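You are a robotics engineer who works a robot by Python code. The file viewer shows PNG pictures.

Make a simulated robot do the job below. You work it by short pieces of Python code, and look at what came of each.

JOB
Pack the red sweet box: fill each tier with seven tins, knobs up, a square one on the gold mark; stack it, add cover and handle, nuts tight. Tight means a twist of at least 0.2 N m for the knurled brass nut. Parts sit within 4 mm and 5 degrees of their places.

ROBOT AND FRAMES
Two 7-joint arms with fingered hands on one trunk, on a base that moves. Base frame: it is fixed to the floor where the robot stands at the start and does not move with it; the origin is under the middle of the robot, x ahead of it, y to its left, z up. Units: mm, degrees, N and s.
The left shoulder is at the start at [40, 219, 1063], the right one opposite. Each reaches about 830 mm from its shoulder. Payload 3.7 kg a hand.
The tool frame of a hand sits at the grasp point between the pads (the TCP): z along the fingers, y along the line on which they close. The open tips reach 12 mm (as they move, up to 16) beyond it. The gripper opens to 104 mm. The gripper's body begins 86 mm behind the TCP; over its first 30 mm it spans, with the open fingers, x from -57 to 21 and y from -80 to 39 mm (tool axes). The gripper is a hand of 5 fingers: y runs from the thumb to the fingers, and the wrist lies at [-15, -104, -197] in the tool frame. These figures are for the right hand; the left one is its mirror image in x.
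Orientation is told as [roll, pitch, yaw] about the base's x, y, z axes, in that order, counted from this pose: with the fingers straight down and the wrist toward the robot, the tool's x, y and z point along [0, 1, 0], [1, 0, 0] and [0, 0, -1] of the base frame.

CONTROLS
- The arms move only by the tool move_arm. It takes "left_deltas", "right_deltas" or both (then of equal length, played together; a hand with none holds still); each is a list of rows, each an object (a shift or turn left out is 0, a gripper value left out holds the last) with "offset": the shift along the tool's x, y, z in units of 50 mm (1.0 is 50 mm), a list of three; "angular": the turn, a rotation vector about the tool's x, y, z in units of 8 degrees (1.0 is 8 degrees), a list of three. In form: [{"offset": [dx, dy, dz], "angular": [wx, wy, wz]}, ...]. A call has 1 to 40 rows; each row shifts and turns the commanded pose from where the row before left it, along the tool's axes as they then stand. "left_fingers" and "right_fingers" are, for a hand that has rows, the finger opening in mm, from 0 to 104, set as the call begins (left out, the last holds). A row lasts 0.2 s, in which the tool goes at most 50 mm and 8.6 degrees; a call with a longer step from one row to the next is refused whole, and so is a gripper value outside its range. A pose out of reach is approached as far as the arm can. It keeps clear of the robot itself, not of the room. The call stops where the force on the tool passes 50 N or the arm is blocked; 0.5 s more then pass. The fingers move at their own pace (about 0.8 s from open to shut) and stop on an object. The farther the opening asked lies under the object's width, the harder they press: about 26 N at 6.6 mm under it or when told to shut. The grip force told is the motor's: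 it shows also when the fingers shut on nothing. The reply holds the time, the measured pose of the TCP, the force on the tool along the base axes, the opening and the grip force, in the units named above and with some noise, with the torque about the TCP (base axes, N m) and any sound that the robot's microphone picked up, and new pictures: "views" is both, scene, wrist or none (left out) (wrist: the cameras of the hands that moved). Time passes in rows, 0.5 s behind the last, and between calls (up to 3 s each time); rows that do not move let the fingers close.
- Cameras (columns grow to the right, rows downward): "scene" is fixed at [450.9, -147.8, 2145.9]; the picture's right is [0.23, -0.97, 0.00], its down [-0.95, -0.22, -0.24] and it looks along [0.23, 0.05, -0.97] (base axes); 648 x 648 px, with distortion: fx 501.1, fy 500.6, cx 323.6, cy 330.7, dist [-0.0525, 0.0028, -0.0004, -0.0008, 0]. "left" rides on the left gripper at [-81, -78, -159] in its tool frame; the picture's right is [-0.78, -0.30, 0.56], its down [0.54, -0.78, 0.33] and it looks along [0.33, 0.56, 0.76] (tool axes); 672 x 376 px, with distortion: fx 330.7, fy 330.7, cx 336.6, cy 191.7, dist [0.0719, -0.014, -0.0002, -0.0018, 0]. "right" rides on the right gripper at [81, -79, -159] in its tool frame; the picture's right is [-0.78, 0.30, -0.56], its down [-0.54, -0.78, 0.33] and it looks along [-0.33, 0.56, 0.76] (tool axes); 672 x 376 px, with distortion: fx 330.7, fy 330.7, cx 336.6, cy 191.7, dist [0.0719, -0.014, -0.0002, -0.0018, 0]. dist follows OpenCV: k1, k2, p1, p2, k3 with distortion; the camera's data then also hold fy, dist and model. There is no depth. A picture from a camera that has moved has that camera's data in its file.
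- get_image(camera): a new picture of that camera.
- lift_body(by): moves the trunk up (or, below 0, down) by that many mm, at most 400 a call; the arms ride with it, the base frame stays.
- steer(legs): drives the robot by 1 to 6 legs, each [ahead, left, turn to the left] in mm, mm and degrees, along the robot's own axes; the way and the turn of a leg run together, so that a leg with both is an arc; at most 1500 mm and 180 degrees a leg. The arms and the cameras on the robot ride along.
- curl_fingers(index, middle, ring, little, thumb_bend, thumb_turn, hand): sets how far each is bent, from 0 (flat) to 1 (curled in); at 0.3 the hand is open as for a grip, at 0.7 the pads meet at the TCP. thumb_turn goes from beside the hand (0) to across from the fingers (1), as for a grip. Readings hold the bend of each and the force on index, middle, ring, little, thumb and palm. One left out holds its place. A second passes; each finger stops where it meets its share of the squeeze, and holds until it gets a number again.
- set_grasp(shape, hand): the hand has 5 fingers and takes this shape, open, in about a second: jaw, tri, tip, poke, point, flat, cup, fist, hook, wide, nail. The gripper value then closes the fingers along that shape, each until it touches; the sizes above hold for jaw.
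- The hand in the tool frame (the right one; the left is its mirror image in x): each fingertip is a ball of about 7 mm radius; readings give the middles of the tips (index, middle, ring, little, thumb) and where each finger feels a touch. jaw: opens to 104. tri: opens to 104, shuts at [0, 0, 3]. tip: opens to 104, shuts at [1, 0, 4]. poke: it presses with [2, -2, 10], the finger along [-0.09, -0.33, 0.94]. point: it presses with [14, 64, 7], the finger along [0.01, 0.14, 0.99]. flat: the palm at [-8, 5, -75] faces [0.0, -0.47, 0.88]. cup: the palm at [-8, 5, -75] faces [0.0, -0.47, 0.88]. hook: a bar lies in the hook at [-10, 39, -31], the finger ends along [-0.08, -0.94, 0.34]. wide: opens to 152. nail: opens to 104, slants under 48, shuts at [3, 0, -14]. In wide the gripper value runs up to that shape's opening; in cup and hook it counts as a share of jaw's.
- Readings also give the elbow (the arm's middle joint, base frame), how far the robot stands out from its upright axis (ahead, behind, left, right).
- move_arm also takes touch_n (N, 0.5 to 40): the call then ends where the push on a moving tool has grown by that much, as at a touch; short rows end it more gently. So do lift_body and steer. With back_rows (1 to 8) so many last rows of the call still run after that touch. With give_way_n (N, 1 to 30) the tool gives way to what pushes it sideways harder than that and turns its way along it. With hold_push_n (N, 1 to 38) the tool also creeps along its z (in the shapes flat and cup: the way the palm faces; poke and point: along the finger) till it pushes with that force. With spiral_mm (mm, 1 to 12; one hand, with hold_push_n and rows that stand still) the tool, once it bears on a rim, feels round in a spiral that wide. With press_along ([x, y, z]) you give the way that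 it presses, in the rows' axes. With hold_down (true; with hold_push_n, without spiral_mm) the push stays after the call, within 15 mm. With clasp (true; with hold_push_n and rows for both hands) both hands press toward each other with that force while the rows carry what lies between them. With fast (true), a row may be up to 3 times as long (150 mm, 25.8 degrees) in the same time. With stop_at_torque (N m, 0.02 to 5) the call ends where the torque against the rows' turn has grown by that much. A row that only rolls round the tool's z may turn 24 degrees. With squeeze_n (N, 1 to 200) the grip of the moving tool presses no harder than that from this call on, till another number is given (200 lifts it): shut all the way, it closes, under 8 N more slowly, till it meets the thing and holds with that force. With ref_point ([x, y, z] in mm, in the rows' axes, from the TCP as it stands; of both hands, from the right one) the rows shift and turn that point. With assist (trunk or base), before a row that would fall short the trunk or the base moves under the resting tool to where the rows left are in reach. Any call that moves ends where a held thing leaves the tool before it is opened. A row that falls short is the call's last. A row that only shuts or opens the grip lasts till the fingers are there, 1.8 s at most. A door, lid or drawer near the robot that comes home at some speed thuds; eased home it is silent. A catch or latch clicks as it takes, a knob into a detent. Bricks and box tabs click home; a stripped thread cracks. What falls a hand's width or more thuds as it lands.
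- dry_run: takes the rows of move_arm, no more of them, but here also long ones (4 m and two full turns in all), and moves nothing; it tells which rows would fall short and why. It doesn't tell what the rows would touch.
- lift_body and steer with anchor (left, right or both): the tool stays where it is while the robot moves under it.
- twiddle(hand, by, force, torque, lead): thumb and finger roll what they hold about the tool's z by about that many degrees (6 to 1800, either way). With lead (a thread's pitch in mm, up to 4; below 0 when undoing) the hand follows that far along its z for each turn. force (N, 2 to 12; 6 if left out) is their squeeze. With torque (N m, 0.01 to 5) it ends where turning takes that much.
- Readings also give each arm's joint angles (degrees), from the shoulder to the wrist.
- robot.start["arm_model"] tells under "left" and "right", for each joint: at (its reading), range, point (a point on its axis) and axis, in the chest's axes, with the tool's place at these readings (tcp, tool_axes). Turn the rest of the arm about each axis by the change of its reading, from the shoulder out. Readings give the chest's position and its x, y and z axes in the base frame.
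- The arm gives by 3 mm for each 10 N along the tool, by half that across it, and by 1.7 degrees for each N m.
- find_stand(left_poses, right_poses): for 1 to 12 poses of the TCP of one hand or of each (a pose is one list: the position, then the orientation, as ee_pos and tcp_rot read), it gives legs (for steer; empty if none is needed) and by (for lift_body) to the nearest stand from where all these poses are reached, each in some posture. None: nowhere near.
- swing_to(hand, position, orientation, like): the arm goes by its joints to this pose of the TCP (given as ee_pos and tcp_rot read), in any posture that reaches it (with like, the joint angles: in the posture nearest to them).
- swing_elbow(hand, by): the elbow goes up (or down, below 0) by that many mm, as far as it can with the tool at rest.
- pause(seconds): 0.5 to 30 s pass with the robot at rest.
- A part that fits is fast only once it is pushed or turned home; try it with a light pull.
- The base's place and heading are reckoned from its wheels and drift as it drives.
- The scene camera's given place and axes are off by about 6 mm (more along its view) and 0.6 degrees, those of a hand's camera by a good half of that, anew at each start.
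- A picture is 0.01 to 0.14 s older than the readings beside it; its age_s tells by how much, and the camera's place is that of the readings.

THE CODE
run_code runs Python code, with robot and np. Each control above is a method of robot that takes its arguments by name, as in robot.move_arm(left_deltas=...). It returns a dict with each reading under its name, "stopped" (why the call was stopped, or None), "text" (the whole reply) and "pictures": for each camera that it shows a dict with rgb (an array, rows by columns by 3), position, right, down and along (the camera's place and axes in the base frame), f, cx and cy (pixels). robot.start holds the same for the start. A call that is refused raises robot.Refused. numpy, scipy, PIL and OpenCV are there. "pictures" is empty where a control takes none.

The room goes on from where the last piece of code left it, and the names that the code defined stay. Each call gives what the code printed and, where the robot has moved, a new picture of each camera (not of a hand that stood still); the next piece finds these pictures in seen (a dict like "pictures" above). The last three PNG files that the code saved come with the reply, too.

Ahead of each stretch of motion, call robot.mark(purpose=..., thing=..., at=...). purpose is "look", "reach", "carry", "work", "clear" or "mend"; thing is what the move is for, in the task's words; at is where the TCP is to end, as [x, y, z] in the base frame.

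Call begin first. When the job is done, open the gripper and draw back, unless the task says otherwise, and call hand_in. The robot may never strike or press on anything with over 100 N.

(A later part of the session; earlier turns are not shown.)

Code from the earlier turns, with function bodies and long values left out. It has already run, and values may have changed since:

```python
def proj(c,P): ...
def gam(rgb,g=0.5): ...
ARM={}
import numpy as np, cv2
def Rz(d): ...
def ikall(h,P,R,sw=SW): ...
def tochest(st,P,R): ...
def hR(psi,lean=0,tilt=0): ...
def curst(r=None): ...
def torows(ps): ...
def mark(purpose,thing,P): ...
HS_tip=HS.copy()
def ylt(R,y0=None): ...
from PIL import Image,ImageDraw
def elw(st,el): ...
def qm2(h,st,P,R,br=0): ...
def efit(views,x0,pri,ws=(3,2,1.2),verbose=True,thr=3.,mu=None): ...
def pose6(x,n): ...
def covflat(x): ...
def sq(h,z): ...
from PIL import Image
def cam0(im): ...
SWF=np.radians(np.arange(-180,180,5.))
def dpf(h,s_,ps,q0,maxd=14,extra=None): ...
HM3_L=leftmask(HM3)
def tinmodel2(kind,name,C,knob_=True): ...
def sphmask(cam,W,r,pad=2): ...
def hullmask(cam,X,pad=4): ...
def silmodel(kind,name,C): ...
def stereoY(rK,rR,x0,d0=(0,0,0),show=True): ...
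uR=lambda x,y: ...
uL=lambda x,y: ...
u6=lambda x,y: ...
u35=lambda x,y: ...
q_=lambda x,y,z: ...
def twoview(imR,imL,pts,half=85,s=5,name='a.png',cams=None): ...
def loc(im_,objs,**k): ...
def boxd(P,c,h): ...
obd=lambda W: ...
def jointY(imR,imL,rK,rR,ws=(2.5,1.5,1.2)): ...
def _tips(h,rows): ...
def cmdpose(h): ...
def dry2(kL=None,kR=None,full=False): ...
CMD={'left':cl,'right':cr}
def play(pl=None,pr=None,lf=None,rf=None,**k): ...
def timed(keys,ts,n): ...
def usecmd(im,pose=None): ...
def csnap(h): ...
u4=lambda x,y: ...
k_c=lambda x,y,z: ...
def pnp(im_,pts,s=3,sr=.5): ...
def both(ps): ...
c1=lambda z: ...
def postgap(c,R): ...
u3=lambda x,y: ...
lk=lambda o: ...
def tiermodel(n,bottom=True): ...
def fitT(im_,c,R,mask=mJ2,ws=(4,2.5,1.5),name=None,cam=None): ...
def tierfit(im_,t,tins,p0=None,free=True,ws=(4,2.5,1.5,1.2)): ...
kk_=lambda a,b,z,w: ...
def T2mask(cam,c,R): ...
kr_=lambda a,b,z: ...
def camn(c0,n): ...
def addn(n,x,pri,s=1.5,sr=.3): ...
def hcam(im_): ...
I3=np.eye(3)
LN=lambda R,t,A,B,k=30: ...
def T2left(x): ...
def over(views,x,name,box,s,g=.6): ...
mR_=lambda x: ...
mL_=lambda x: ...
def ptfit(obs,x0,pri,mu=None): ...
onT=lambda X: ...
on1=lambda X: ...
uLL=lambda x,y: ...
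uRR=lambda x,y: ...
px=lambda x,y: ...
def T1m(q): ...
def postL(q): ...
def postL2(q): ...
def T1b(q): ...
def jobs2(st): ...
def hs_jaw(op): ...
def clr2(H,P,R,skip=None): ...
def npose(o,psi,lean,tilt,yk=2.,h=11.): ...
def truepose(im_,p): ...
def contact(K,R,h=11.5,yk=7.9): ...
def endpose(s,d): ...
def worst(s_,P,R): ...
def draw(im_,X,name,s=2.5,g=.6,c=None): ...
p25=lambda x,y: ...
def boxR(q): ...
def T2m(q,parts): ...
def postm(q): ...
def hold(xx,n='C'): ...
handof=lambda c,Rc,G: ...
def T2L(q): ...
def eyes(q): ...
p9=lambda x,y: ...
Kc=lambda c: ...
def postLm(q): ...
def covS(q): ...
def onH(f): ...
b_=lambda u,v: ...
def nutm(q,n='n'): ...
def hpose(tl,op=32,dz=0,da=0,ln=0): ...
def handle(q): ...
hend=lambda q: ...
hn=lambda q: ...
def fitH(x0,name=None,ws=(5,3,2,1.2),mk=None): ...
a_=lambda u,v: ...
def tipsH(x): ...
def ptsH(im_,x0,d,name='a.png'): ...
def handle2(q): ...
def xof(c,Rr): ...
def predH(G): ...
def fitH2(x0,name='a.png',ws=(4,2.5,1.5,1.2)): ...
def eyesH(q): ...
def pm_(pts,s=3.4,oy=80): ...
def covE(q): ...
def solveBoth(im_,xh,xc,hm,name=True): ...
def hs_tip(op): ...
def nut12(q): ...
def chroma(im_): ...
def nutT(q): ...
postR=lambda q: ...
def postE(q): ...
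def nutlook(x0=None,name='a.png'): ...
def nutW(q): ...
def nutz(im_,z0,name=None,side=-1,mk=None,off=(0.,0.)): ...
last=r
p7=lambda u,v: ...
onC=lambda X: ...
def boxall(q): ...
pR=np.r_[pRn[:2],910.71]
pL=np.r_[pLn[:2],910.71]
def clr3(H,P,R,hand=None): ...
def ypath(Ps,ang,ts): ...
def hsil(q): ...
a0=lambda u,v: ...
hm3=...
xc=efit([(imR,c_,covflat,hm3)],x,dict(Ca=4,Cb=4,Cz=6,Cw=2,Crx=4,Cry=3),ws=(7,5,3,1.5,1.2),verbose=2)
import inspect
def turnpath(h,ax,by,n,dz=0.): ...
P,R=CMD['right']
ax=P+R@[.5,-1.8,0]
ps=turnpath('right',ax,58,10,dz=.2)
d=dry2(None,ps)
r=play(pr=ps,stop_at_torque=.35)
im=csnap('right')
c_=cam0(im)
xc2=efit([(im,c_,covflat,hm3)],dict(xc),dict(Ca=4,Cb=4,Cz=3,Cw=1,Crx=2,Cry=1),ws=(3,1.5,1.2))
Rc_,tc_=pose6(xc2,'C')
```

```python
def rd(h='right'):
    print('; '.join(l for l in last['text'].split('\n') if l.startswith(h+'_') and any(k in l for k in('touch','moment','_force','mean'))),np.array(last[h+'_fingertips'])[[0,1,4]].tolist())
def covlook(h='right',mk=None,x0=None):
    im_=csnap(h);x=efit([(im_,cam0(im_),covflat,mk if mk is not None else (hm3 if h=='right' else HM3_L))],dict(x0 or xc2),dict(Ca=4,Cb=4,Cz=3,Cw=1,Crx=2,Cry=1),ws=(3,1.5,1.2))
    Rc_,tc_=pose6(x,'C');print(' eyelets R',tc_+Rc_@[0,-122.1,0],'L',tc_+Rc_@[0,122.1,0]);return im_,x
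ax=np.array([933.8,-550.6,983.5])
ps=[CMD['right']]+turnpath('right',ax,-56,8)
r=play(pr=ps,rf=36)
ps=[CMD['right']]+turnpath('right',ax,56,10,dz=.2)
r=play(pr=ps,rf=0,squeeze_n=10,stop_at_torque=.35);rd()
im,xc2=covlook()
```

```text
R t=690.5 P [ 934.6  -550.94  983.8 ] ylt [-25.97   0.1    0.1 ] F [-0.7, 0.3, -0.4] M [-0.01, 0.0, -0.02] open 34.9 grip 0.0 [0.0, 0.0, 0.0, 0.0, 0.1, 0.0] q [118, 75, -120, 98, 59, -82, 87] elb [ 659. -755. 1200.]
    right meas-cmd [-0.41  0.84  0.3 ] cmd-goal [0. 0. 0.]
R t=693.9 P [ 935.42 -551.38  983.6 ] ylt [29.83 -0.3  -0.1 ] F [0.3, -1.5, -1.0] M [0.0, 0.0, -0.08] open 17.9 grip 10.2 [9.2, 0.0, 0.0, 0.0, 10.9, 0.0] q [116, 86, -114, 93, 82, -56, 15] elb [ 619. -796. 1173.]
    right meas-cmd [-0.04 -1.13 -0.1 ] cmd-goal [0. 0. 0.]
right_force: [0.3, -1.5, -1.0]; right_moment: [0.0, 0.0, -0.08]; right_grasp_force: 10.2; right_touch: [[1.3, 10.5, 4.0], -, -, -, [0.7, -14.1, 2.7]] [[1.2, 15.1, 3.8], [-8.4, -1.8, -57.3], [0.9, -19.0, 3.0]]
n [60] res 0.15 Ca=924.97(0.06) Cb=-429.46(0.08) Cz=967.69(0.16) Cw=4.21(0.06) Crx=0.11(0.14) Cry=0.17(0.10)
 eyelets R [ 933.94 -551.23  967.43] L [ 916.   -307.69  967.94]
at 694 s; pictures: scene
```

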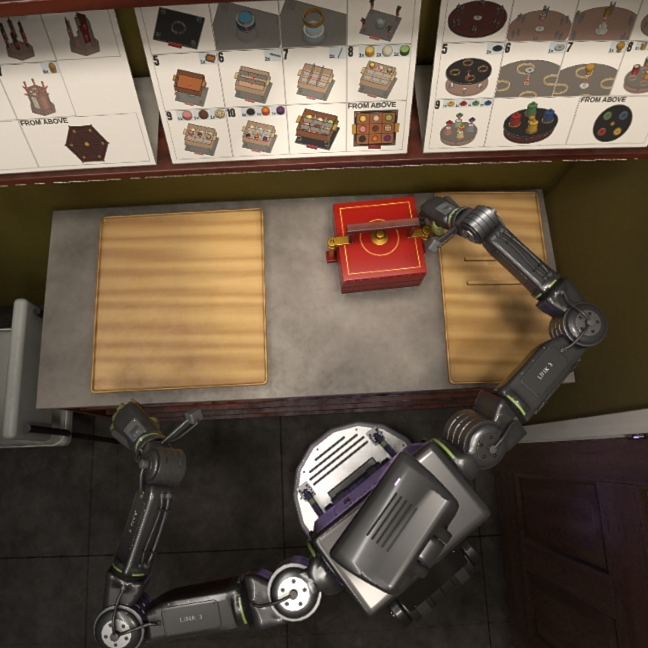

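```python
print(np.round(HS_tip).astype(int).tolist())
st=curst()
H=hs_tip(34)
print('place on left post: rows lean, cols psi')
for lean in (-40,-30,-20,0,20,30,40):
    o=[]
    for psi in range(-45,91,15):
        R=hR(psi,lean);P=pL*[1,1,0]+[0,0,989]
        c=clr3(H,P,R);m=qm2('right',st,P,R)[0]
        o.append('%5.1f/%3.0f'%(min(c['handle'],c['box'],c['room']),m))
    print(lean,hR(0,lean)[:,2].round(2),' '.join(o))
print('pick')
NL=np.array([1031.5,-677.6,879.6])
for lean in (-40,-30,-20,0,20,30,40):
    o=[]
    for psi in range(-31,91,30):
        R=hR(psi,lean);c=clr3(hs_tip(38),NL,R);m=qm2('right',st,NL,R)[0]
        o.append('%5.1f,%5.1f/%3.0f'%(min(c['handle'],c['box'],c['post']),c['room'],m))
    print(lean,' '.join(o))
```

```text
[[1, 17, 4, 7], [1, 18, -1, 7], [2, 20, -6, 8], [2, 22, -11, 8], [2, 23, -16, 8], [2, 23, -16, 8], [2, 26, -22, 9], [3, 29, -27, 9], [4, 32, -32, 9], [4, 34, -38, 10], [4, 34, -38, 10], [6, 32, -49, 10], [7, 29, -60, 11], [8, 27, -71, 12], [10, 24, -82, 13], [0, -18, 3, 7], [0, -21, -3, 8], [0, -24, -8, 8], [0, -28, -14, 9], [0, -31, -20, 10], [0, -31, -20, 10], [0, -34, -28, 11], [0, -38, -36, 12], [0, -41, -44, 13], [0, -44, -52, 14], [0, -44, -52, 14], [0, -43, -61, 16], [1, -42, -70, 18], [2, -41, -79, 19], [2, -40, -88, 21], [-10, 2, -21, 9], [-10, 8, -24, 9], [-10, 15, -28, 10], [-10, 22, -31, 10], [-10, 28, -34, 10], [-10, 28, -34, 10], [-10, 27, -46, 11], [-10, 26, -58, 12], [-10, 25, -70, 13], [-10, 24, -82, 14], [-10, 2, -21, 9], [-10, -2, -34, 8], [-10, -6, -46, 8], [-27, 2, -26, 9], [-27, 8, -29, 9], [-27, 15, -32, 10], [-27, 22, -36, 10], [-27, 28, -39, 10], [-27, 28, -39, 10], [-27, 27, -50, 11], [-27, 26, -62, 12], [-27, 25, -73, 13], [-27, 24, -84, 14], [-27, 2, -26, 9], [-27, -2, -37, 8], [-27, -6, -48, 8], [-44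, 2, -37, 9], [-44, 8, -40, 9], [-44, 15, -44, 10], [-44, 22, -47, 10], [-44, 28, -50, 10], [-44, 28, -50, 10], [-44, 27, -60, 11], [-44, 26, -70, 12], [-44, 25, -80, 13], [-44, 24, -90, 14], [-44, 2, -37, 9], [-44, -2, -46, 8], [-44, -6, -54, 8], [4, 15, -90, 20], [4, -1, -100, 20], [4, -18, -109, 21], [4, -34, -118, 22], [4, -50, -128, 22], [-17, 15, -90, 20], [-17, -1, -100, 20], [-17, -18, -109, 21], [-17, -34, -118, 22], [-17, -50, -128, 22], [-38, 15, -90, 20], [-38, -1, -100, 20], [-38, -18, -109, 21], [-38, -34, -118, 22], [-38, -50, -128, 22], [-15, -55, -135, 36], [-15, -71, -156, 40], [-15, -88, -176, 44], [-15, -104, -197, 48], [88, -92, -176, 27], [88, -92, -176, 12], [66, -92, -176, 12], [44, -91, -177, 12], [22, -90, -178, 12], [0, -90, -178, 12]]
place on left post: rows lean, cols psi
-40 [ 0.   -0.64 -0.77]   8.6/-74  11.9/-40  12.5/ 13  14.4/ 20  14.6/ 25  13.4/ 31  13.3/ 37  11.6/ 44   5.5/ 43  -2.9/ 45
-30 [ 0.   -0.5  -0.87]   0.8/-44   3.3/  4   4.6/ 21   4.4/ 24   5.3/ 29   7.4/ 36  11.1/ 42  11.3/ 48   3.9/ 49  -4.6/ 52
-20 [ 0.   -0.34 -0.94]  -5.9/  4  -5.5/ 20  -5.2/ 24  -4.7/ 28  -3.6/ 34   0.2/ 41   5.7/ 49  10.2/ 53   1.3/ 56  -8.2/ 61
0 [ 0.  0. -1.] -11.0/ 23 -11.0/ 27  -9.8/ 32  -9.2/ 38  -9.0/ 45  -4.3/ 51   1.3/ 56   0.8/ 57  -9.6/ 56 -14.0/ 47
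20 [ 0.    0.34 -0.94] -12.0/ 29 -12.0/ 35 -12.0/ 42  -8.0/ 50  -8.0/ 53  -5.5/ 60  -5.0/ 61 -13.4/ 51 -14.0/ 26 -11.8/-23
30 [ 0.    0.5  -0.87] -11.4/ 26 -12.0/ 39 -14.1/ 44 -14.1/ 47  -8.5/ 53  -4.4/ 61 -12.3/ 56 -15.7/ 38 -14.0/ -1  -9.7/-52
40 [ 0.    0.64 -0.77] -11.2/ 24 -13.0/ 38 -16.8/ 40 -20.5/ 45 -14.9/ 54  -9.5/ 57 -16.2/ 48 -15.8/ 17 -11.8/-41  -6.3/-79
pick
-40 -19.6, 17.8/ -3 -27.0, 33.7/ 46  -2.9, 47.3/ 54  74.7, 56.7/ 41  92.3, 63.5/ 40
-30  -5.4, 23.4/ 17 -24.5, 33.8/ 52  17.5, 41.7/ 53  85.9, 46.8/ 47  96.5, 53.9/ 16
-20  21.5, 29.6/ 35  -6.2, 33.9/ 56  44.8, 36.3/ 54  94.0, 37.3/ 44  98.5, 44.8/-27
0  41.5, 37.6/ 54  46.1, 34.1/ 57  88.5, 26.2/ 30 104.3, 18.4/-37  99.5, 21.3/-90
20  75.8, 44.5/ 48 104.0, 34.3/ 42 128.1, 12.5/-39 112.3, -5.7/-105 100.6,-45.1/-156
30  95.2, 47.7/ 41 132.3, 34.4/ 28 127.6,  7.2/-65 116.4,-15.1/-137 101.1,-75.2/-187
40 114.3, 50.7/ 37 133.1, 34.5/ 13 127.2,  3.1/-91 118.2,-30.3/-166 101.7,-101.8/-216
at 694 s; pictures: none, as the robot has not moved
```

```python
for hd in (35.6,25,20,15,10,5,0):
  for zc in (1130,1165,1200):
    s_=[st[0],st[1],hd,zc]
    mL=[qm2('left',s_,pL*[1,1,0]+[0,0,984],hR(p))[0] for p in(-30,0,28)]
    mL2=[qm2('left',s_,pL*[1,1,0]+[0,0,1020],hR(p))[0] for p in(-30,0,28)]
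    mR=[qm2('right',s_,pR*[1,1,0]+[0,0,984],hR(p))[0] for p in(-28,0,30)]
    print(hd,zc,np.round(mL),np.round(mL2),np.round(mR))
```

```text
35.6 1130 [-97. -80. -94.] [-101.  -84.  -97.] [30. 40. 45.]
35.6 1165 [-96. -79. -92.] [-97. -80. -94.] [30. 44. 45.]
35.6 1200 [-96. -79. -92.] [-96. -79. -92.] [32. 44. 48.]
25 1130 [-60. -44. -59.] [-64. -48. -63.] [32. 44. 47.]
25 1165 [-58. -43. -57.] [-60. -44. -59.] [34. 46. 47.]
25 1200 [-58. -43. -58.] [-58. -43. -57.] [36. 49. 49.]
20 1130 [-41. -26. -42.] [-45. -30. -46.] [34. 45. 48.]
20 1165 [-40. -25. -40.] [-41. -27. -42.] [35. 47. 49.]
20 1200 [-40. -25. -40.] [-40. -25. -40.] [37. 49. 50.]
15 1130 [-23.   8. -24.] [-27.   4. -28.] [37. 48. 51.]
15 1165 [ -5.  10. -22.] [-23.   8. -24.] [37. 49. 51.]
15 1200 [ -5.  10. -22.] [ -5.  10. -22.] [38. 50. 53.]
10 1130 [13. 24. 10.] [ 8. 23.  6.] [38. 49. 56.]
10 1165 [14. 25. 12.] [12. 24. 10.] [39. 50. 56.]
10 1200 [14. 25. 12.] [14. 25. 12.] [40. 52. 57.]
5 1130 [32. 34. 25.] [27. 33. 24.] [39. 50. 56.]
5 1165 [34. 34. 25.] [32. 33. 25.] [41. 51. 56.]
5 1200 [34. 34. 25.] [34. 34. 25.] [41. 53. 56.]
0 1130 [45. 42. 34.] [44. 42. 33.] [37. 45. 38.]
0 1165 [45. 43. 34.] [45. 42. 34.] [37. 45. 40.]
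0 1200 [45. 43. 34.] [45. 43. 34.] [37. 45. 40.]
at 694 s; pictures: none, as the robot has not moved
```

```python
P0,R0=CMD['right'];print(P0,ylt(R0))
Rk=hR(59,-30)
NB=np.array([1031.5,-677.6,875.8])+[.8,-2.2,.8]*np.array([1,1,0])   # ball-centre line, commanded frame guess
Pk=NB-Rk@[0,0,3.6]
ps=ypath([P0,P0+[1,-3,24],[985,-625,1000],Pk+[-4,2,48],Pk+[0,0,34]],[(30,0,0),(30,0,0),(46,-12,0),(58,-28,0),(59,-30,0)],[0,3,8,13,16])
ps=[ps[0]]+ps
print([min(clr3(hs_tip(38),P+[-.8,2.2,-.8],R).values()) for P,R in ps])
print(max(np.linalg.norm(r_['angular'])*8 for r_ in torows(ps)),max(np.linalg.norm(r_['offset'])*50 for r_ in torows(ps)))
d=dry2(None,ps);print(d);assert d.startswith('every row')
v,o=dpf('right',st,ps,last['right_joint angles'],maxd=25);print(v,o[[0,8,-1]].round())
```

```text
[ 935.45 -550.25  983.7 ] [30.  0.  0.]
[4.4, 4.4, 8.8, 13.5, 16.6, 19.0, 26.5, 41.7, 59.3, 71.5, 69.6, 62.6, 56.6, 52.4, 50.2, 49.3, 48.6, 48.4]
5.26695132240506 24.8215637862646
every row is in reach
-999.0 [[ 145.   28.  147.   93. -119.  -24.  -90.  638. -590. 1380.]
 [ 144.   33.  143.   80.   50.   33.   83.  649. -616. 1363.]
 [ -52.  133.  -30.   68. -106.  -31. -149.  689. -654. 1279.]]
at 694 s; pictures: scene
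```

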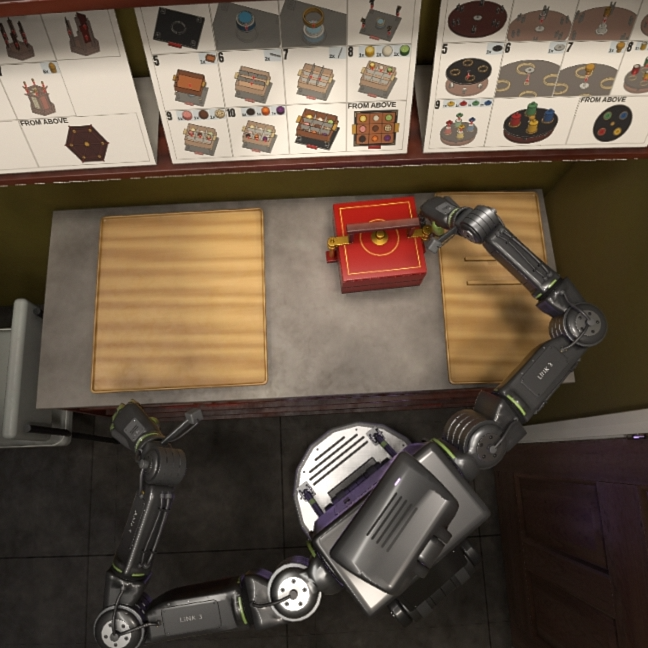

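```python
def track(h,s_,ps,q0):
    q=np.array(q0,float);rg=ARM[h]['rng'];out=[]
    for P,R in ps:
        Q,el,d=ikall(h,*tochest(s_,P,R),SWF)
        if Q is None: out.append(None);continue
        E=np.repeat(elw(s_,el),2,0);Q=Q.reshape(-1,7);m=np.minimum(Q-rg[:,0],rg[:,1]-Q).min(1)
        D=np.linalg.norm(Q-q,axis=1)+np.where(m<3,999,0);i=D.argmin();out.append(np.r_[Q[i],E[i],m[i],np.abs(Q[i]-q).max()]);q=Q[i]
    return out
for o_ in track('right',st,ps,last['right_joint angles']): print(np.round(o_).astype(int).tolist())
print(ARM['right']['rng'].T)
for lean in(-20,-30):
  for psi in (29,59,89):
    print(lean,psi,[np.round(x) for x in qm2('right',st,NB,hR(psi,lean))],[np.round(x) for x in qm2('right',st,pL*[1,1,0]+[0,0,989],hR(psi,lean))])
```

```text
[114, 86, -113, 93, 83, -55, 15, 622, -797, 1173, 34, 1]
[114, 86, -113, 93, 83, -55, 15, 622, -797, 1173, 34, 0]
[122, 86, -120, 93, 84, -56, 14, 622, -797, 1177, 27, 8]
[85, 86, -78, 93, 82, -61, 13, 623, -796, 1165, 51, 42]
[94, 86, -87, 92, 83, -61, 13, 623, -796, 1168, 52, 9]
[95, 86, -87, 91, 84, -61, 10, 622, -796, 1168, 53, 3]
[95, 86, -88, 88, 85, -60, 3, 622, -796, 1168, 55, 7]
[94, 86, -88, 84, 88, -59, -7, 623, -796, 1168, 56, 9]
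[92, 86, -86, 80, 90, -59, -16, 623, -795, 1167, 56, 10]
[89, 86, -82, 77, 91, -57, -24, 624, -795, 1166, 58, 8]
[76, 86, -71, 75, 92, -56, -31, 624, -795, 1161, 59, 12]
[94, 86, -93, 73, 95, -49, -38, 623, -796, 1166, 54, 23]
[104, 86, -110, 71, 99, -43, -45, 623, -796, 1168, 37, 16]
[112, 86, -123, 70, 104, -37, -52, 624, -795, 1169, 24, 13]
[122, 84, -137, 69, 110, -32, -57, 627, -792, 1175, 10, 15]
[114, 85, -130, 69, 109, -31, -58, 627, -792, 1170, 17, 8]
[107, 85, -124, 68, 109, -30, -59, 627, -791, 1167, 23, 7]
[104, 85, -121, 68, 109, -29, -59, 628, -791, 1165, 26, 3]
[[ -66.  -23. -147.    2. -164. -115. -172.]
 [ 170.  147.  147.  144.  164.  115.  172.]]
-20 29 [np.float64(54.0), array([ 68.,  80., -83.,  67.,  73., -37.,  -2.]), array([ 645., -772., 1138.])] [np.float64(40.0), array([ 101.,   44., -104.,   87.,   57.,  -75.,   50.]), array([ 720., -591., 1206.])]
-20 59 [np.float64(42.0), array([ 65.,  78., -79.,  53., 120., -41., -71.]), array([ 648., -767., 1133.])] [np.float64(53.0), array([ 92.,  54., -91.,  91.,  63., -60.,  15.]), array([ 714., -642., 1172.])]
Traceback (most recent call last):
  File "code347", line 14, in <module>
    print(lean,psi,[np.round(x) for x in qm2('right',st,NB,hR(psi,lean))],[np.round(x) for x in qm2('right',st,pL*[1,1,0]+[0,0,989],hR(psi,lean))])
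                    ~~~~~~~~^^^
TypeError: loop of ufunc does not support argument 0 of type NoneType which has no callable rint method
at 694 s; pictures: none, as the robot has not moved
```

```python
mark('reach','brass nut',Pk)
r=play(pr=ps,rf=38)
im=csnap('right');print(im['id'])
c_=cam0(im)
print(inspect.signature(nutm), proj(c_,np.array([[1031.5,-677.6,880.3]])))
x=dict(wa=1032.3,wb=-679.8,wz=881.)
uv=proj(c_,np.array([[1032,-679,876.]]))[0];bx=np.array([uv[0]-50,uv[1]-50,uv[0]+50,uv[1]+50]).astype(int)
over([(im,c_,nutW,None)],x,'a.png',[bx],9.,g=.7)
```

```text
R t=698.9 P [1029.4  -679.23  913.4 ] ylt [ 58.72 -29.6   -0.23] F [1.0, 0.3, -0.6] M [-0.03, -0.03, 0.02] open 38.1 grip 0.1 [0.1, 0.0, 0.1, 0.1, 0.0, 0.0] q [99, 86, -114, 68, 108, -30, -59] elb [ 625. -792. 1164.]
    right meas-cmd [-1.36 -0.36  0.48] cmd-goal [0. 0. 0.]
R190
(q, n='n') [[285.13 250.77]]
at 699 s; pictures: scene, right, a.png
```

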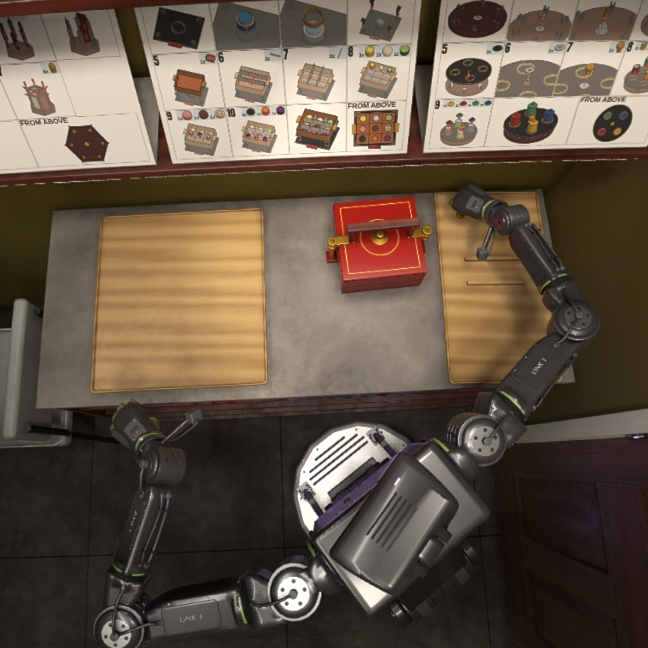

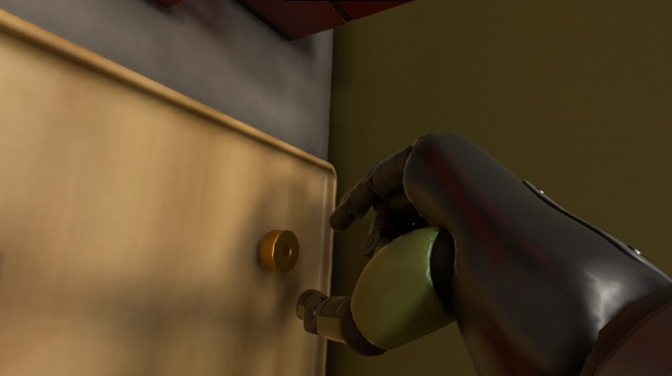

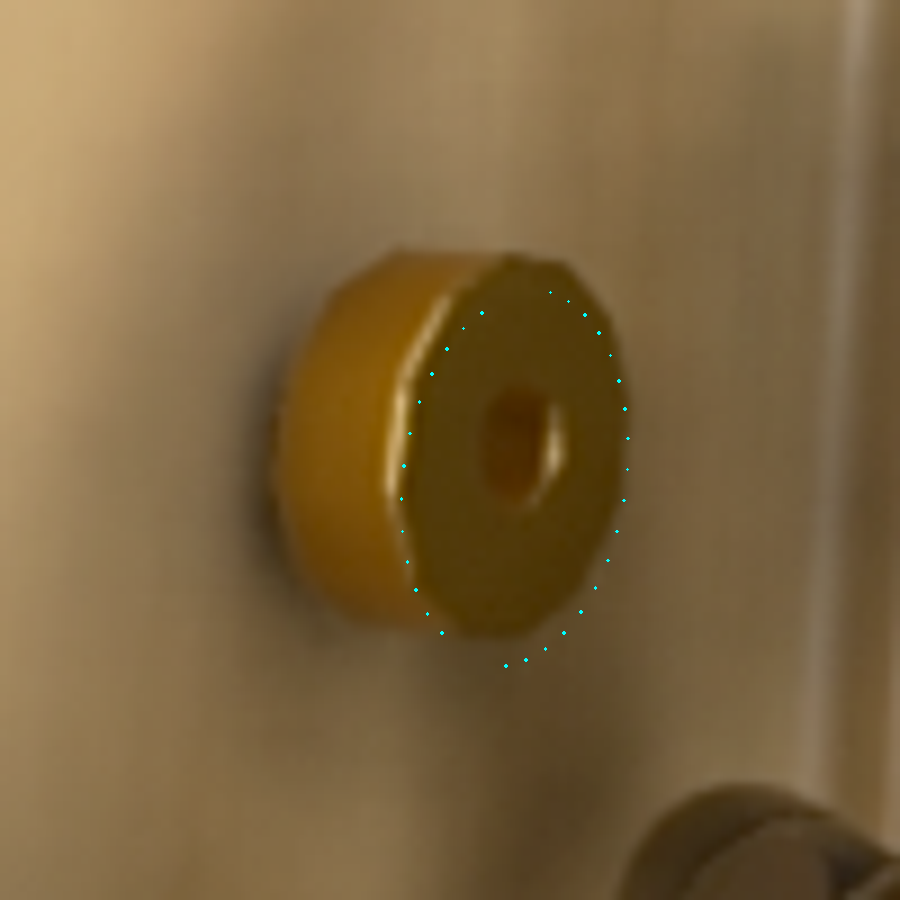

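```python
def nutF(q):
    t=np.array([q['wa'],q['wb'],0]);return [('c',I3,t,q['wz']-.3,12.85,95,265),('c',I3,t,q['wz']-q['wh'],12.85,-75,75),('c',I3,t,q['wz']-.3,3.9,-80,80)]
for z0 in (880.3,881.1):
    x=efit([(im,c_,nutF,None)],dict(wa=1031.5,wb=-677.6,wz=z0,wh=11.),dict(wa=3,wb=3,wz=.02,wh=1),ws=(3,2,1.2),verbose=2)
over([(im,c_,nutF,None)],x,'a.png',[bx],9.,g=.7)
x2=efit([(im,c_,nutF,None)],x,dict(wa=3,wb=3,wz=3,wh=1),ws=(2,1.2),verbose=2)
print(CMD['right'][0],np.array(last['right_fingertips'])[[0,4]])
```

```text
n [51] res 0.29 wa=1032.96(0.12) wb=-677.59(0.09) wz=880.30(0.02) wh=10.40(0.18)
n [51] res 0.29 wa=1031.89(0.12) wb=-677.54(0.08) wz=881.10(0.02) wh=10.23(0.18)
n [51] res 0.27 wa=1030.68(1.16) wb=-677.49(0.10) wz=881.99(0.86) wh=10.01(0.26)
[1030.76 -678.87  912.92] [[  0.   26.2   3.6]
 [  0.1 -26.6   3.1]]
at 699 s; pictures: a.png
```

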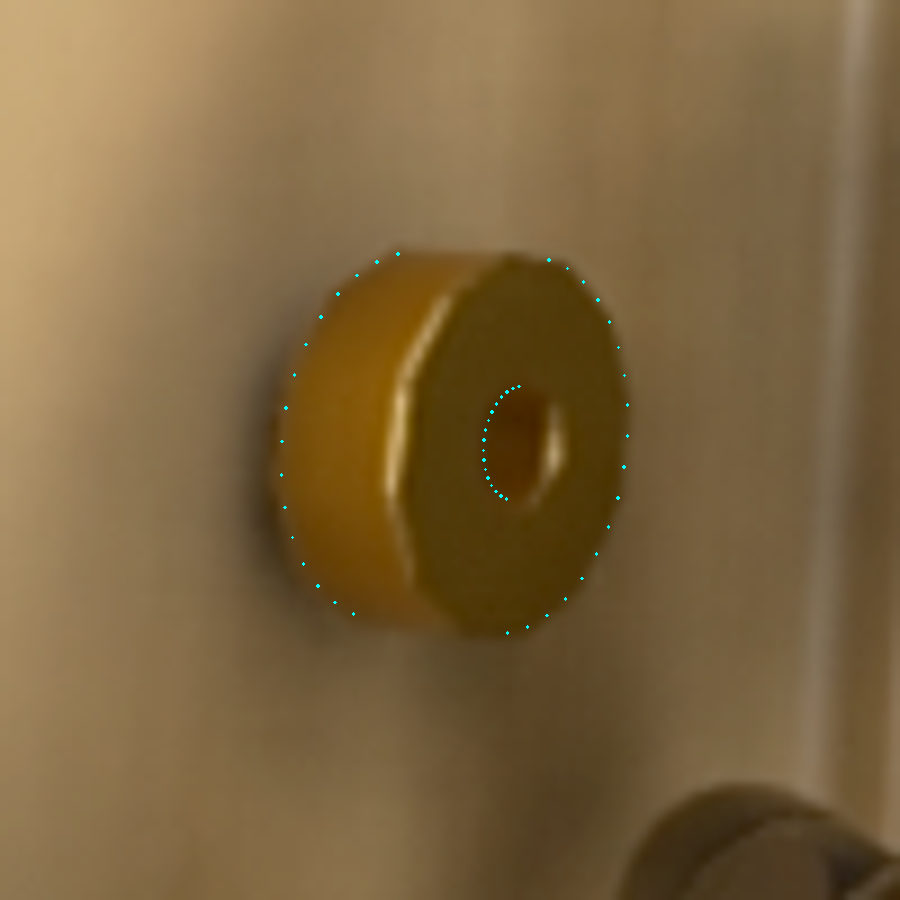

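```python
NB=np.array([1031.9,-677.5,876.4]);Pk=NB-Rk@[0,-.4,3.5];print(Pk)
P0,R0=CMD['right']
ps=ypath([P0,Pk+[0,0,12],Pk],[(59,-30,0)]*3,[0,4,8])
d=dry2(None,ps);assert d.startswith('every row')
r=play(pr=ps,touch_n=4)
assert not r['stopped']
r=play(pr=[CMD['right']]*3,rf=0,squeeze_n=7);rd()
```

```text
[1030.61 -676.26  879.43]
R t=700.9 P [1030.39 -676.09  879.3 ] ylt [ 58.72 -29.5   -0.23] F [0.8, 0.5, 0.7] M [0.0, 0.01, 0.03] open 38.1 grip 0.2 [0.0, 0.1, 0.0, 0.0, 0.1, 0.0] q [93, 83, -115, 67, 115, -25, -63] elb [ 633. -783. 1160.]
    right meas-cmd [-0.21  0.17 -0.13] cmd-goal [0. 0. 0.]
R t=702.6 P [1029.96 -676.17  879.  ] ylt [ 58.72 -29.5   -0.23] F [-0.11, -0.03, -0.07] M [0.01, -0.01, -0.02] open 22.8 grip 7.1 [6.1, 0.0, 0.1, 0.0, 6.2, 0.0] q [93, 84, -115, 67, 114, -24, -63] elb [ 631. -785. 1157.]
    right meas-cmd [-0.65  0.09 -0.43] cmd-goal [0. 0. 0.]
right_force: [0.0, 0.0, 1.0]; right_mean force: [-0.11, -0.03, -0.07]; right_moment: [0.01, -0.01, -0.02]; right_grasp_force: 7.1; right_touch: [[0.2, 14.3, 5.1], -, -, -, [0.6, -13.0, 3.2]] [[1.1, 17.7, 4.1], [-8.8, -2.4, -54.2], [1.3, -17.4, 2.8]]
at 703 s; pictures: scene, right
```

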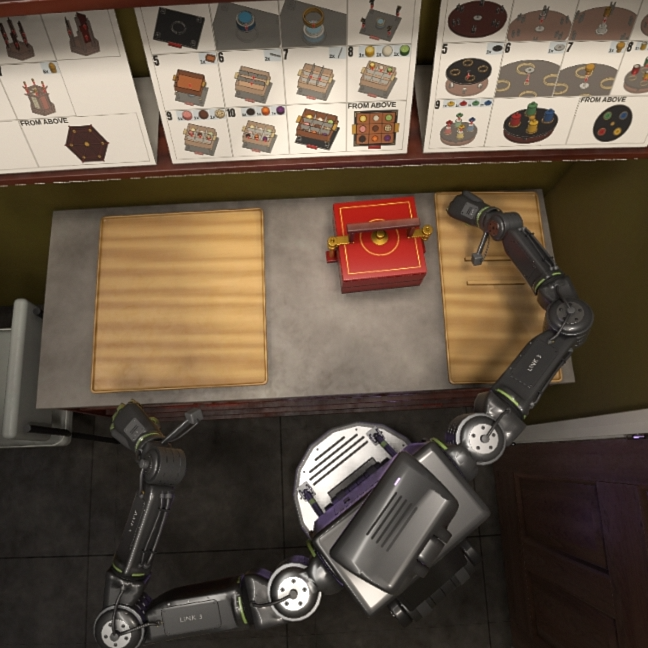

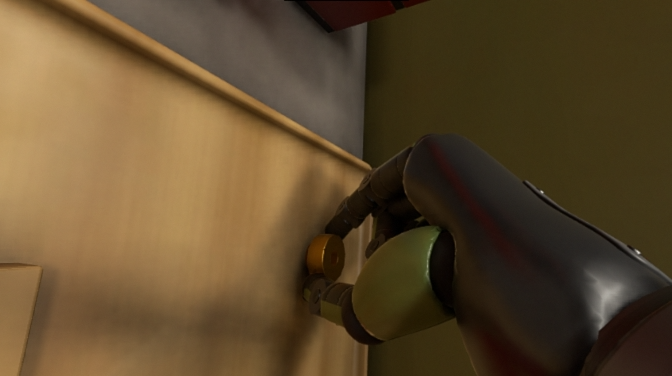

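```python
imG=csnap('right');c_=cam0(imG)
xg=efit([(imG,c_,nutF,None)],dict(wa=1031.9,wb=-677.5,wz=881.1,wh=10.3),dict(wa=2,wb=2,wz=.02,wh=.3),ws=(2,1.2),verbose=2)
P0,R0=CMD['right'];nT=R0.T@(np.array([xg['wa'],xg['wb'],xg['wz']])-P0);print('nut top in tool',nT)
over([(imG,c_,nutF,None)],xg,'a.png',[np.array([275,205,375,305])],9.,g=.6)
for psi in (44,48,52,56,60):
    R=hR(psi,-30);P=np.array([pL[0]-1.5,pL[1],990.9])-R@nT;print(psi,clr3(hs_tip(24),P,R),clr3(hs_tip(36),P,R))
Rp=hR(50,-30);Ph=np.array([916.5,-307.5,1014.])-Rp@nT
ps=ypath([P0,P0+[-2,1,26],[965,-650,985],[868,-545,1028],[850,-425,1030],[885,-318,1025],Ph],[(59,-30,0),(59,-30,0),(58,-30,0),(56,-30,0),(53,-30,0),(51,-30,0),(50,-30,0)],[0,4,9,14,18,23,28])
print([min(clr3(hs_tip(24),P+[-.8,2.2,-.8],R).values()) for P,R in ps])
print(max(np.linalg.norm(r_['offset'])*50 for r_ in torows(ps)))
d=dry2(None,ps);print(d)
for o_ in track('right',st,ps,last['right_joint angles'])[::3]: print(np.round(o_).astype(int).tolist())
```

```text
n [49] res 0.32 wa=1033.36(0.14) wb=-676.93(0.10) wz=881.10(0.02) wh=10.53(0.14)
nut top in tool [-3.18  0.84 -0.09]
44 {'post': 5.8, 'room': 141.7, 'box': 13.4, 'handle': 12.1} {'post': 11.1, 'room': 141.7, 'box': 13.2, 'handle': 12.1}
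48 {'post': 5.9, 'room': 141.1, 'box': 13.3, 'handle': 13.0} {'post': 11.1, 'room': 141.1, 'box': 13.2, 'handle': 13.0}
52 {'post': 6.0, 'room': 140.2, 'box': 13.2, 'handle': 13.9} {'post': 11.1, 'room': 140.2, 'box': 13.2, 'handle': 13.9}
56 {'post': 6.1, 'room': 138.9, 'box': 13.2, 'handle': 14.9} {'post': 11.1, 'room': 138.9, 'box': 13.2, 'handle': 14.6}
60 {'post': 6.2, 'room': 137.2, 'box': 13.2, 'handle': 16.0} {'post': 11.1, 'room': 137.2, 'box': 13.2, 'handle': 13.0}
[48.5, 48.7, 49.1, 49.7, 50.5, 55.3, 66.2, 62.5, 59.3, 54.4, 45.4, 39.6, 32.3, 34.5, 38.2, 42.0, 45.7, 47.3, 46.8, 42.4, 33.6, 25.5, 23.9, 22.3, 20.6, 17.9, 14.9, 14.0, 13.9]
34.29617313055843
every row is in reach
[93, 83, -116, 66, 115, -24, -63, 635, -784, 1159, 31, 1]
[110, 83, -132, 68, 114, -25, -61, 632, -787, 1169, 15, 8]
[16, 88, -23, 76, 93, -36, -48, 610, -807, 1152, 59, 111]
[12, 107, -32, 93, 99, -25, -33, 583, -812, 1251, 40, 5]
[11, 121, -31, 112, 79, -22, 1, 557, -795, 1320, 26, 14]
[4, 115, -12, 123, 64, -42, 23, 583, -791, 1297, 21, 10]
[-23, 131, 12, 122, 60, -43, 48, 626, -695, 1352, 16, 7]
[-38, 142, 26, 110, 65, -45, 52, 656, -615, 1355, 5, 9]
[-48, 143, 36, 101, 66, -49, 47, 678, -593, 1327, 4, 2]
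[59, 36, -37, 96, 26, -93, 3, 700, -572, 1043, 22, 1]
at 703 s; pictures: scene, a.png
```

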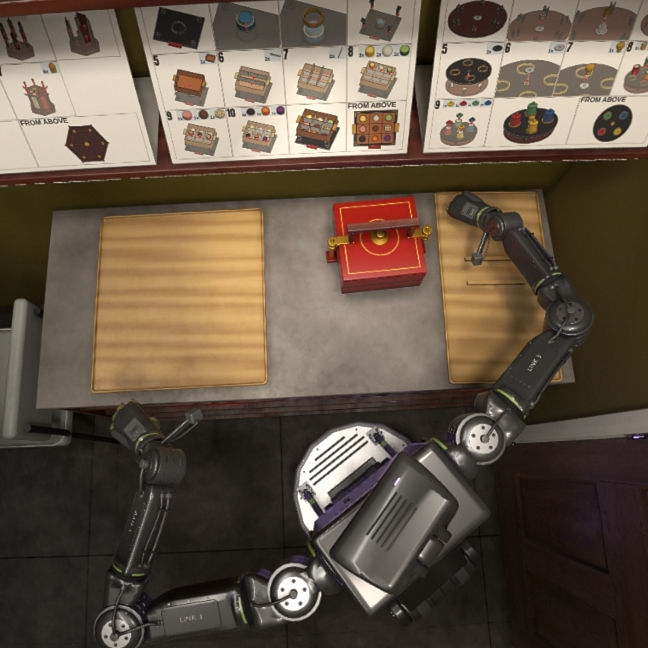

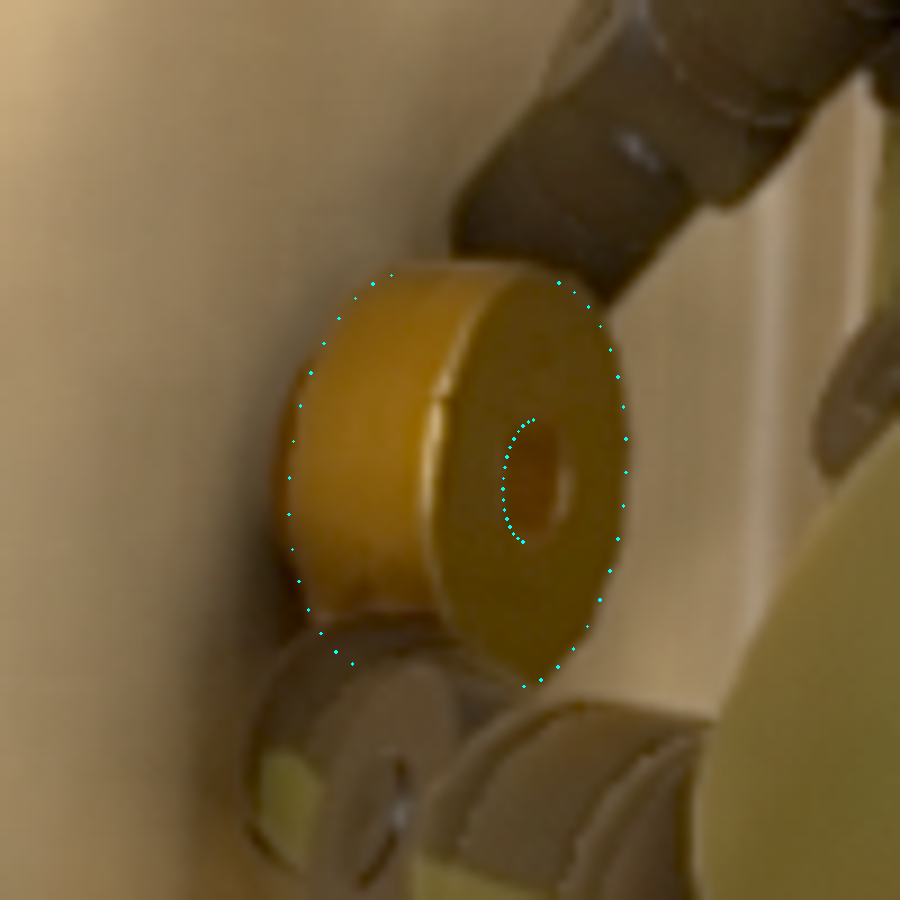

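```python
Rp=hR(54,-30);Ph=np.array([916.5,-307.5,1014.])-Rp@nT
ps=ypath([P0,P0+[-2,1,26],[965,-650,985],[870,-545,1028],[852,-425,1030],[885,-318,1025],Ph],[(59,-30,0),(59,-30,0),(58,-30,0),(57,-30,0),(56,-30,0),(55,-30,0),(54,-30,0)],[0,4,9,14,18,23,28])
d=dry2(None,ps);assert d.startswith('every row'),d
mark('carry','brass nut',Ph-[0,0,23])
r=play(pr=ps);rd()
imH=csnap('right');c_=cam0(imH)
Image.fromarray(gam(imH['c']['rgb'],.7)).resize((1344,752),Image.BICUBIC).save('a.png')
```

```text
R t=709.4 P [ 913.74 -306.57 1012.3 ] ylt [ 53.93 -29.8   -0.  ] F [0.4, -0.3, 0.1] M [0.04, -0.02, 0.01] open 22.6 grip 7.4 [5.9, 0.1, 0.0, 0.1, 6.0, 0.0] q [106, 50, -107, 96, 56, -64, 28] elb [ 711. -627. 1220.]
    right meas-cmd [-0.08  0.02 -0.03] cmd-goal [0. 0. 0.]
right_force: [0.4, -0.3, 0.1]; right_moment: [0.04, -0.02, 0.01]; right_grasp_force: 7.4; right_touch: [[0.3, 12.6, 3.7], -, -, -, [1.9, -13.3, 2.5]] [[1.1, 17.7, 4.1], [-9.1, -2.4, -58.8], [1.3, -17.4, 2.8]]
at 709 s; pictures: scene, right, a.png
```

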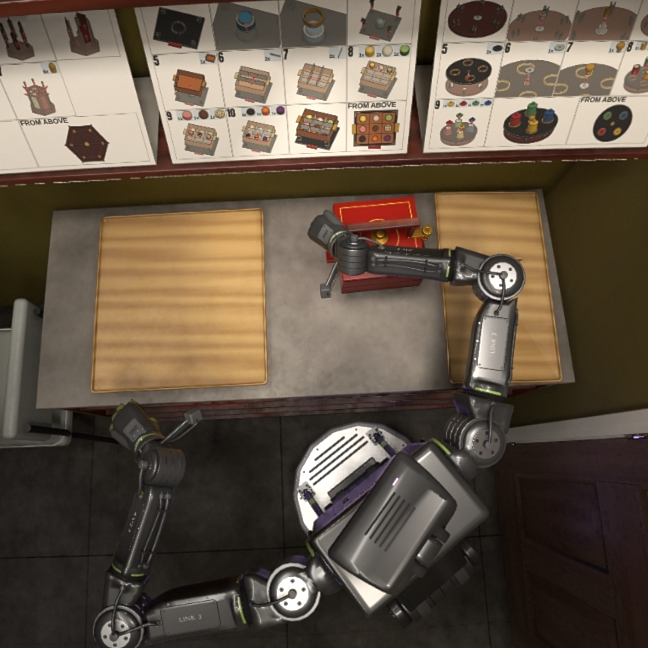

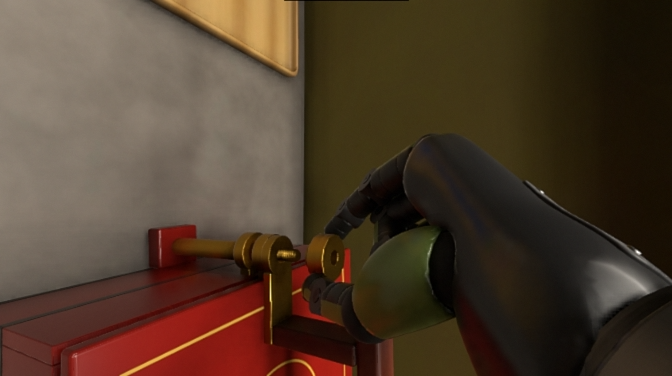

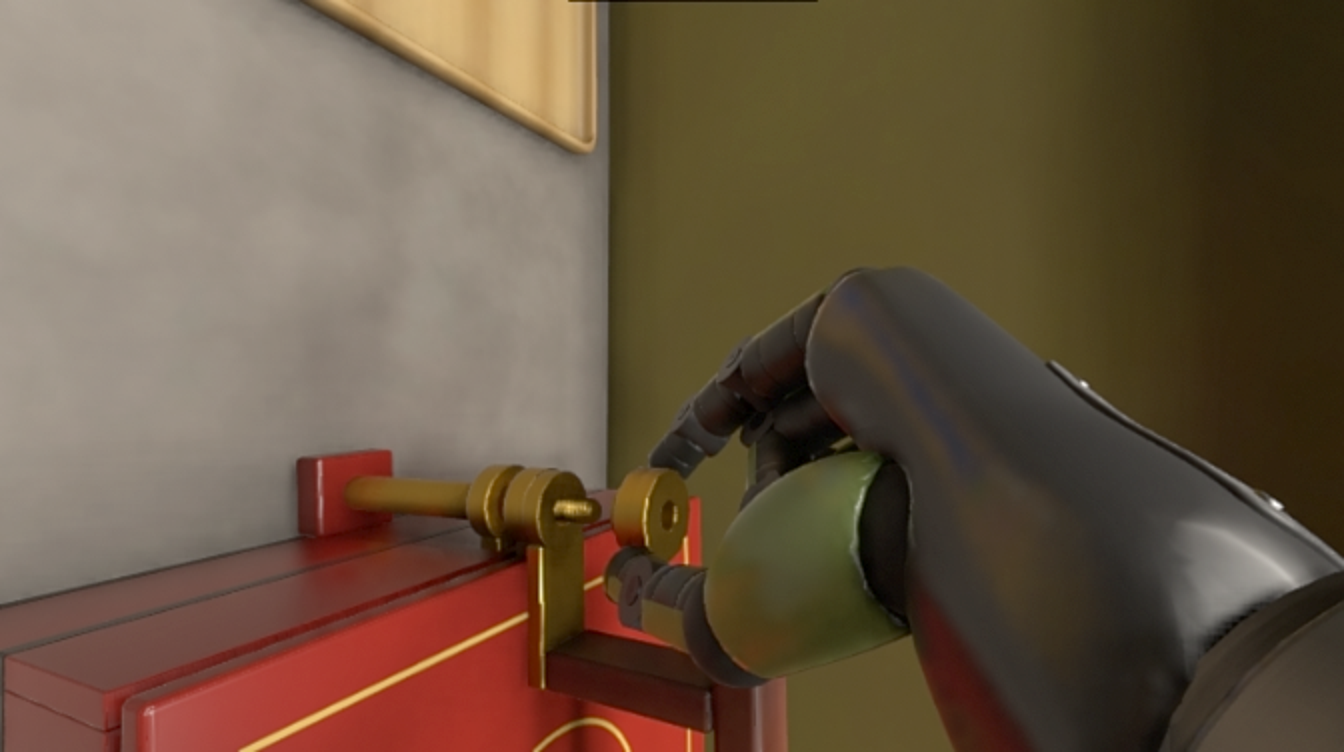

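```python
bx=np.array([220,215,360,295])
a=Image.fromarray(gam(imH['c']['rgb'],.6)).crop(bx).resize((1400,800),Image.BICUBIC);d=ImageDraw.Draw(a)
for u in range(220,360,10): d.line([((u-bx[0]+.5)*10,0),((u-bx[0]+.5)*10,12)],fill='cyan');d.text(((u-bx[0]+.5)*10+2,12),str(u),fill='cyan')
for v in range(220,295,10): d.line([(0,(v-bx[1]+.5)*10),(12,(v-bx[1]+.5)*10)],fill='cyan');d.text((14,(v-bx[1]+.5)*10),str(v),fill='cyan')
a.save('a.png')
over([(imH,c_,covflat,None)],xc2,'b.png',[np.array([0,200,420,376])],3.,g=.7)
print(proj(c_,np.array([[916,-307.7,z] for z in (967.4,971.8,977,988.8)])))
```

```text
[[271.05 252.98]
 [276.43 253.44]
 [282.92 253.99]
 [298.2  255.3 ]]
at 709 s; pictures: a.png, b.png
```

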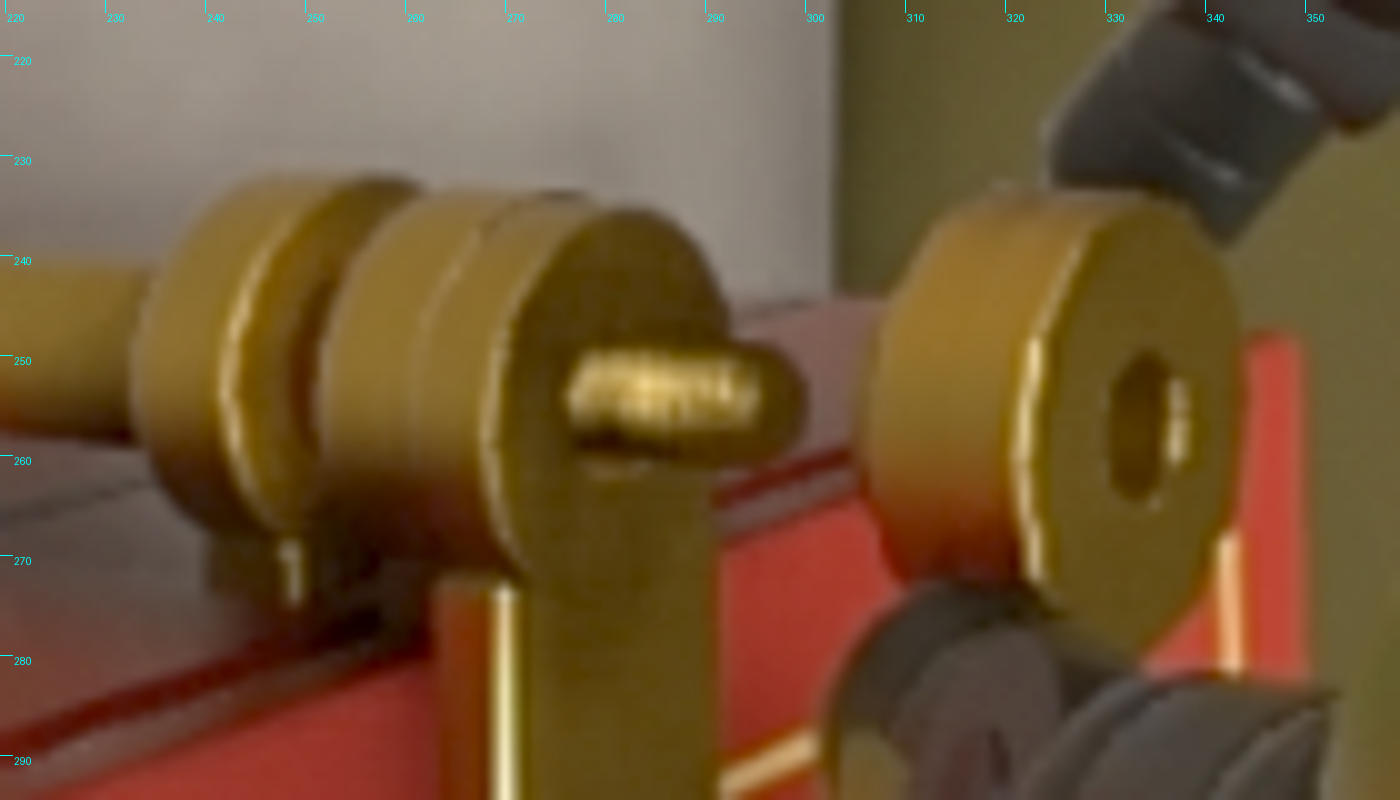

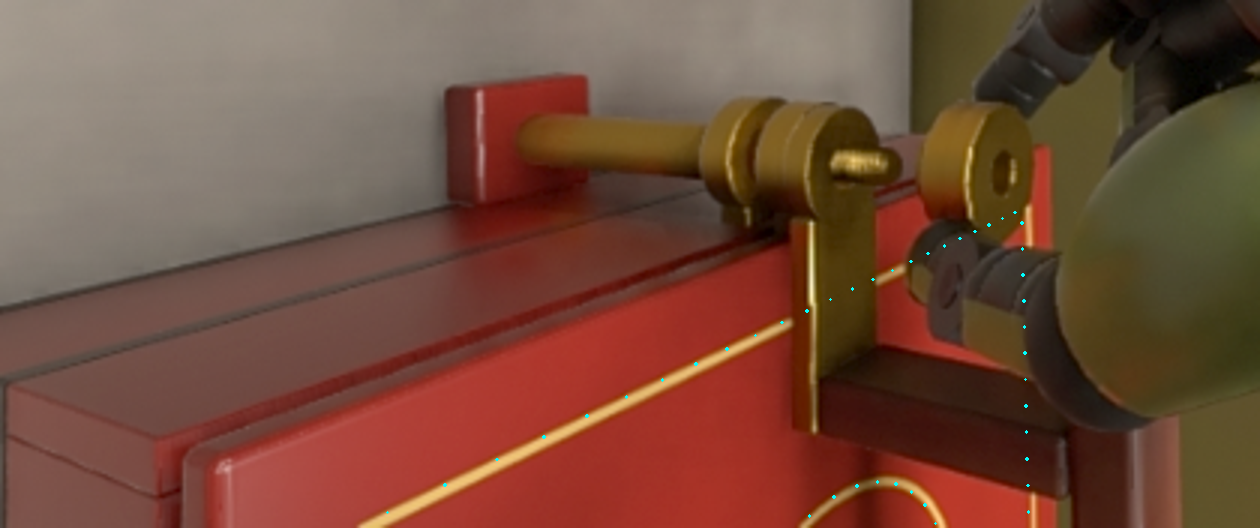

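```python
print(hm3.dtype,hm3.shape,hm3[300,500],hm3[50,50])
mk=hm3.copy()
def rect(m,u0,v0,u1,v1,val): m[v0:v1,u0:u1]=val
hid=hm3[300,500]
mk=np.full_like(hm3,hid);rect(mk,60,300,262,376,~hid if hm3.dtype==bool else 1-hid)
for b_ in((293,280,301,298),(262,356,325,376),(338,266,349,279),(338,364,350,376)): rect(mk,*b_,~hid if hm3.dtype==bool else 1-hid)
x0=dict(xc2);x0.update(Crx=0,Cry=0,Cz=967.2)
xs=efit([(imH,c_,covflat,mk)],x0,dict(Ca=4,Cb=4,Cz=3,Cw=.5,Crx=.15,Cry=.15),ws=(3,2,1.2))
Rc_,tc_=pose6(xs,'C');print(tc_+Rc_@[0,122.1,0])
over([(imH,c_,covflat,None)],xs,'b.png',[np.array([0,200,420,376])],3.,g=.7)
```

```text
(pts, s=3.4, oy=80)
bool (376, 672) True False
n [20] res 0.13 Ca=926.29(0.93) Cb=-429.77(0.43) Cz=968.54(0.71) Cw=4.27(0.17) Crx=0.04(0.15) Cry=-0.01(0.14)
[ 917.2  -308.    968.63]
at 709 s; pictures: b.png
```

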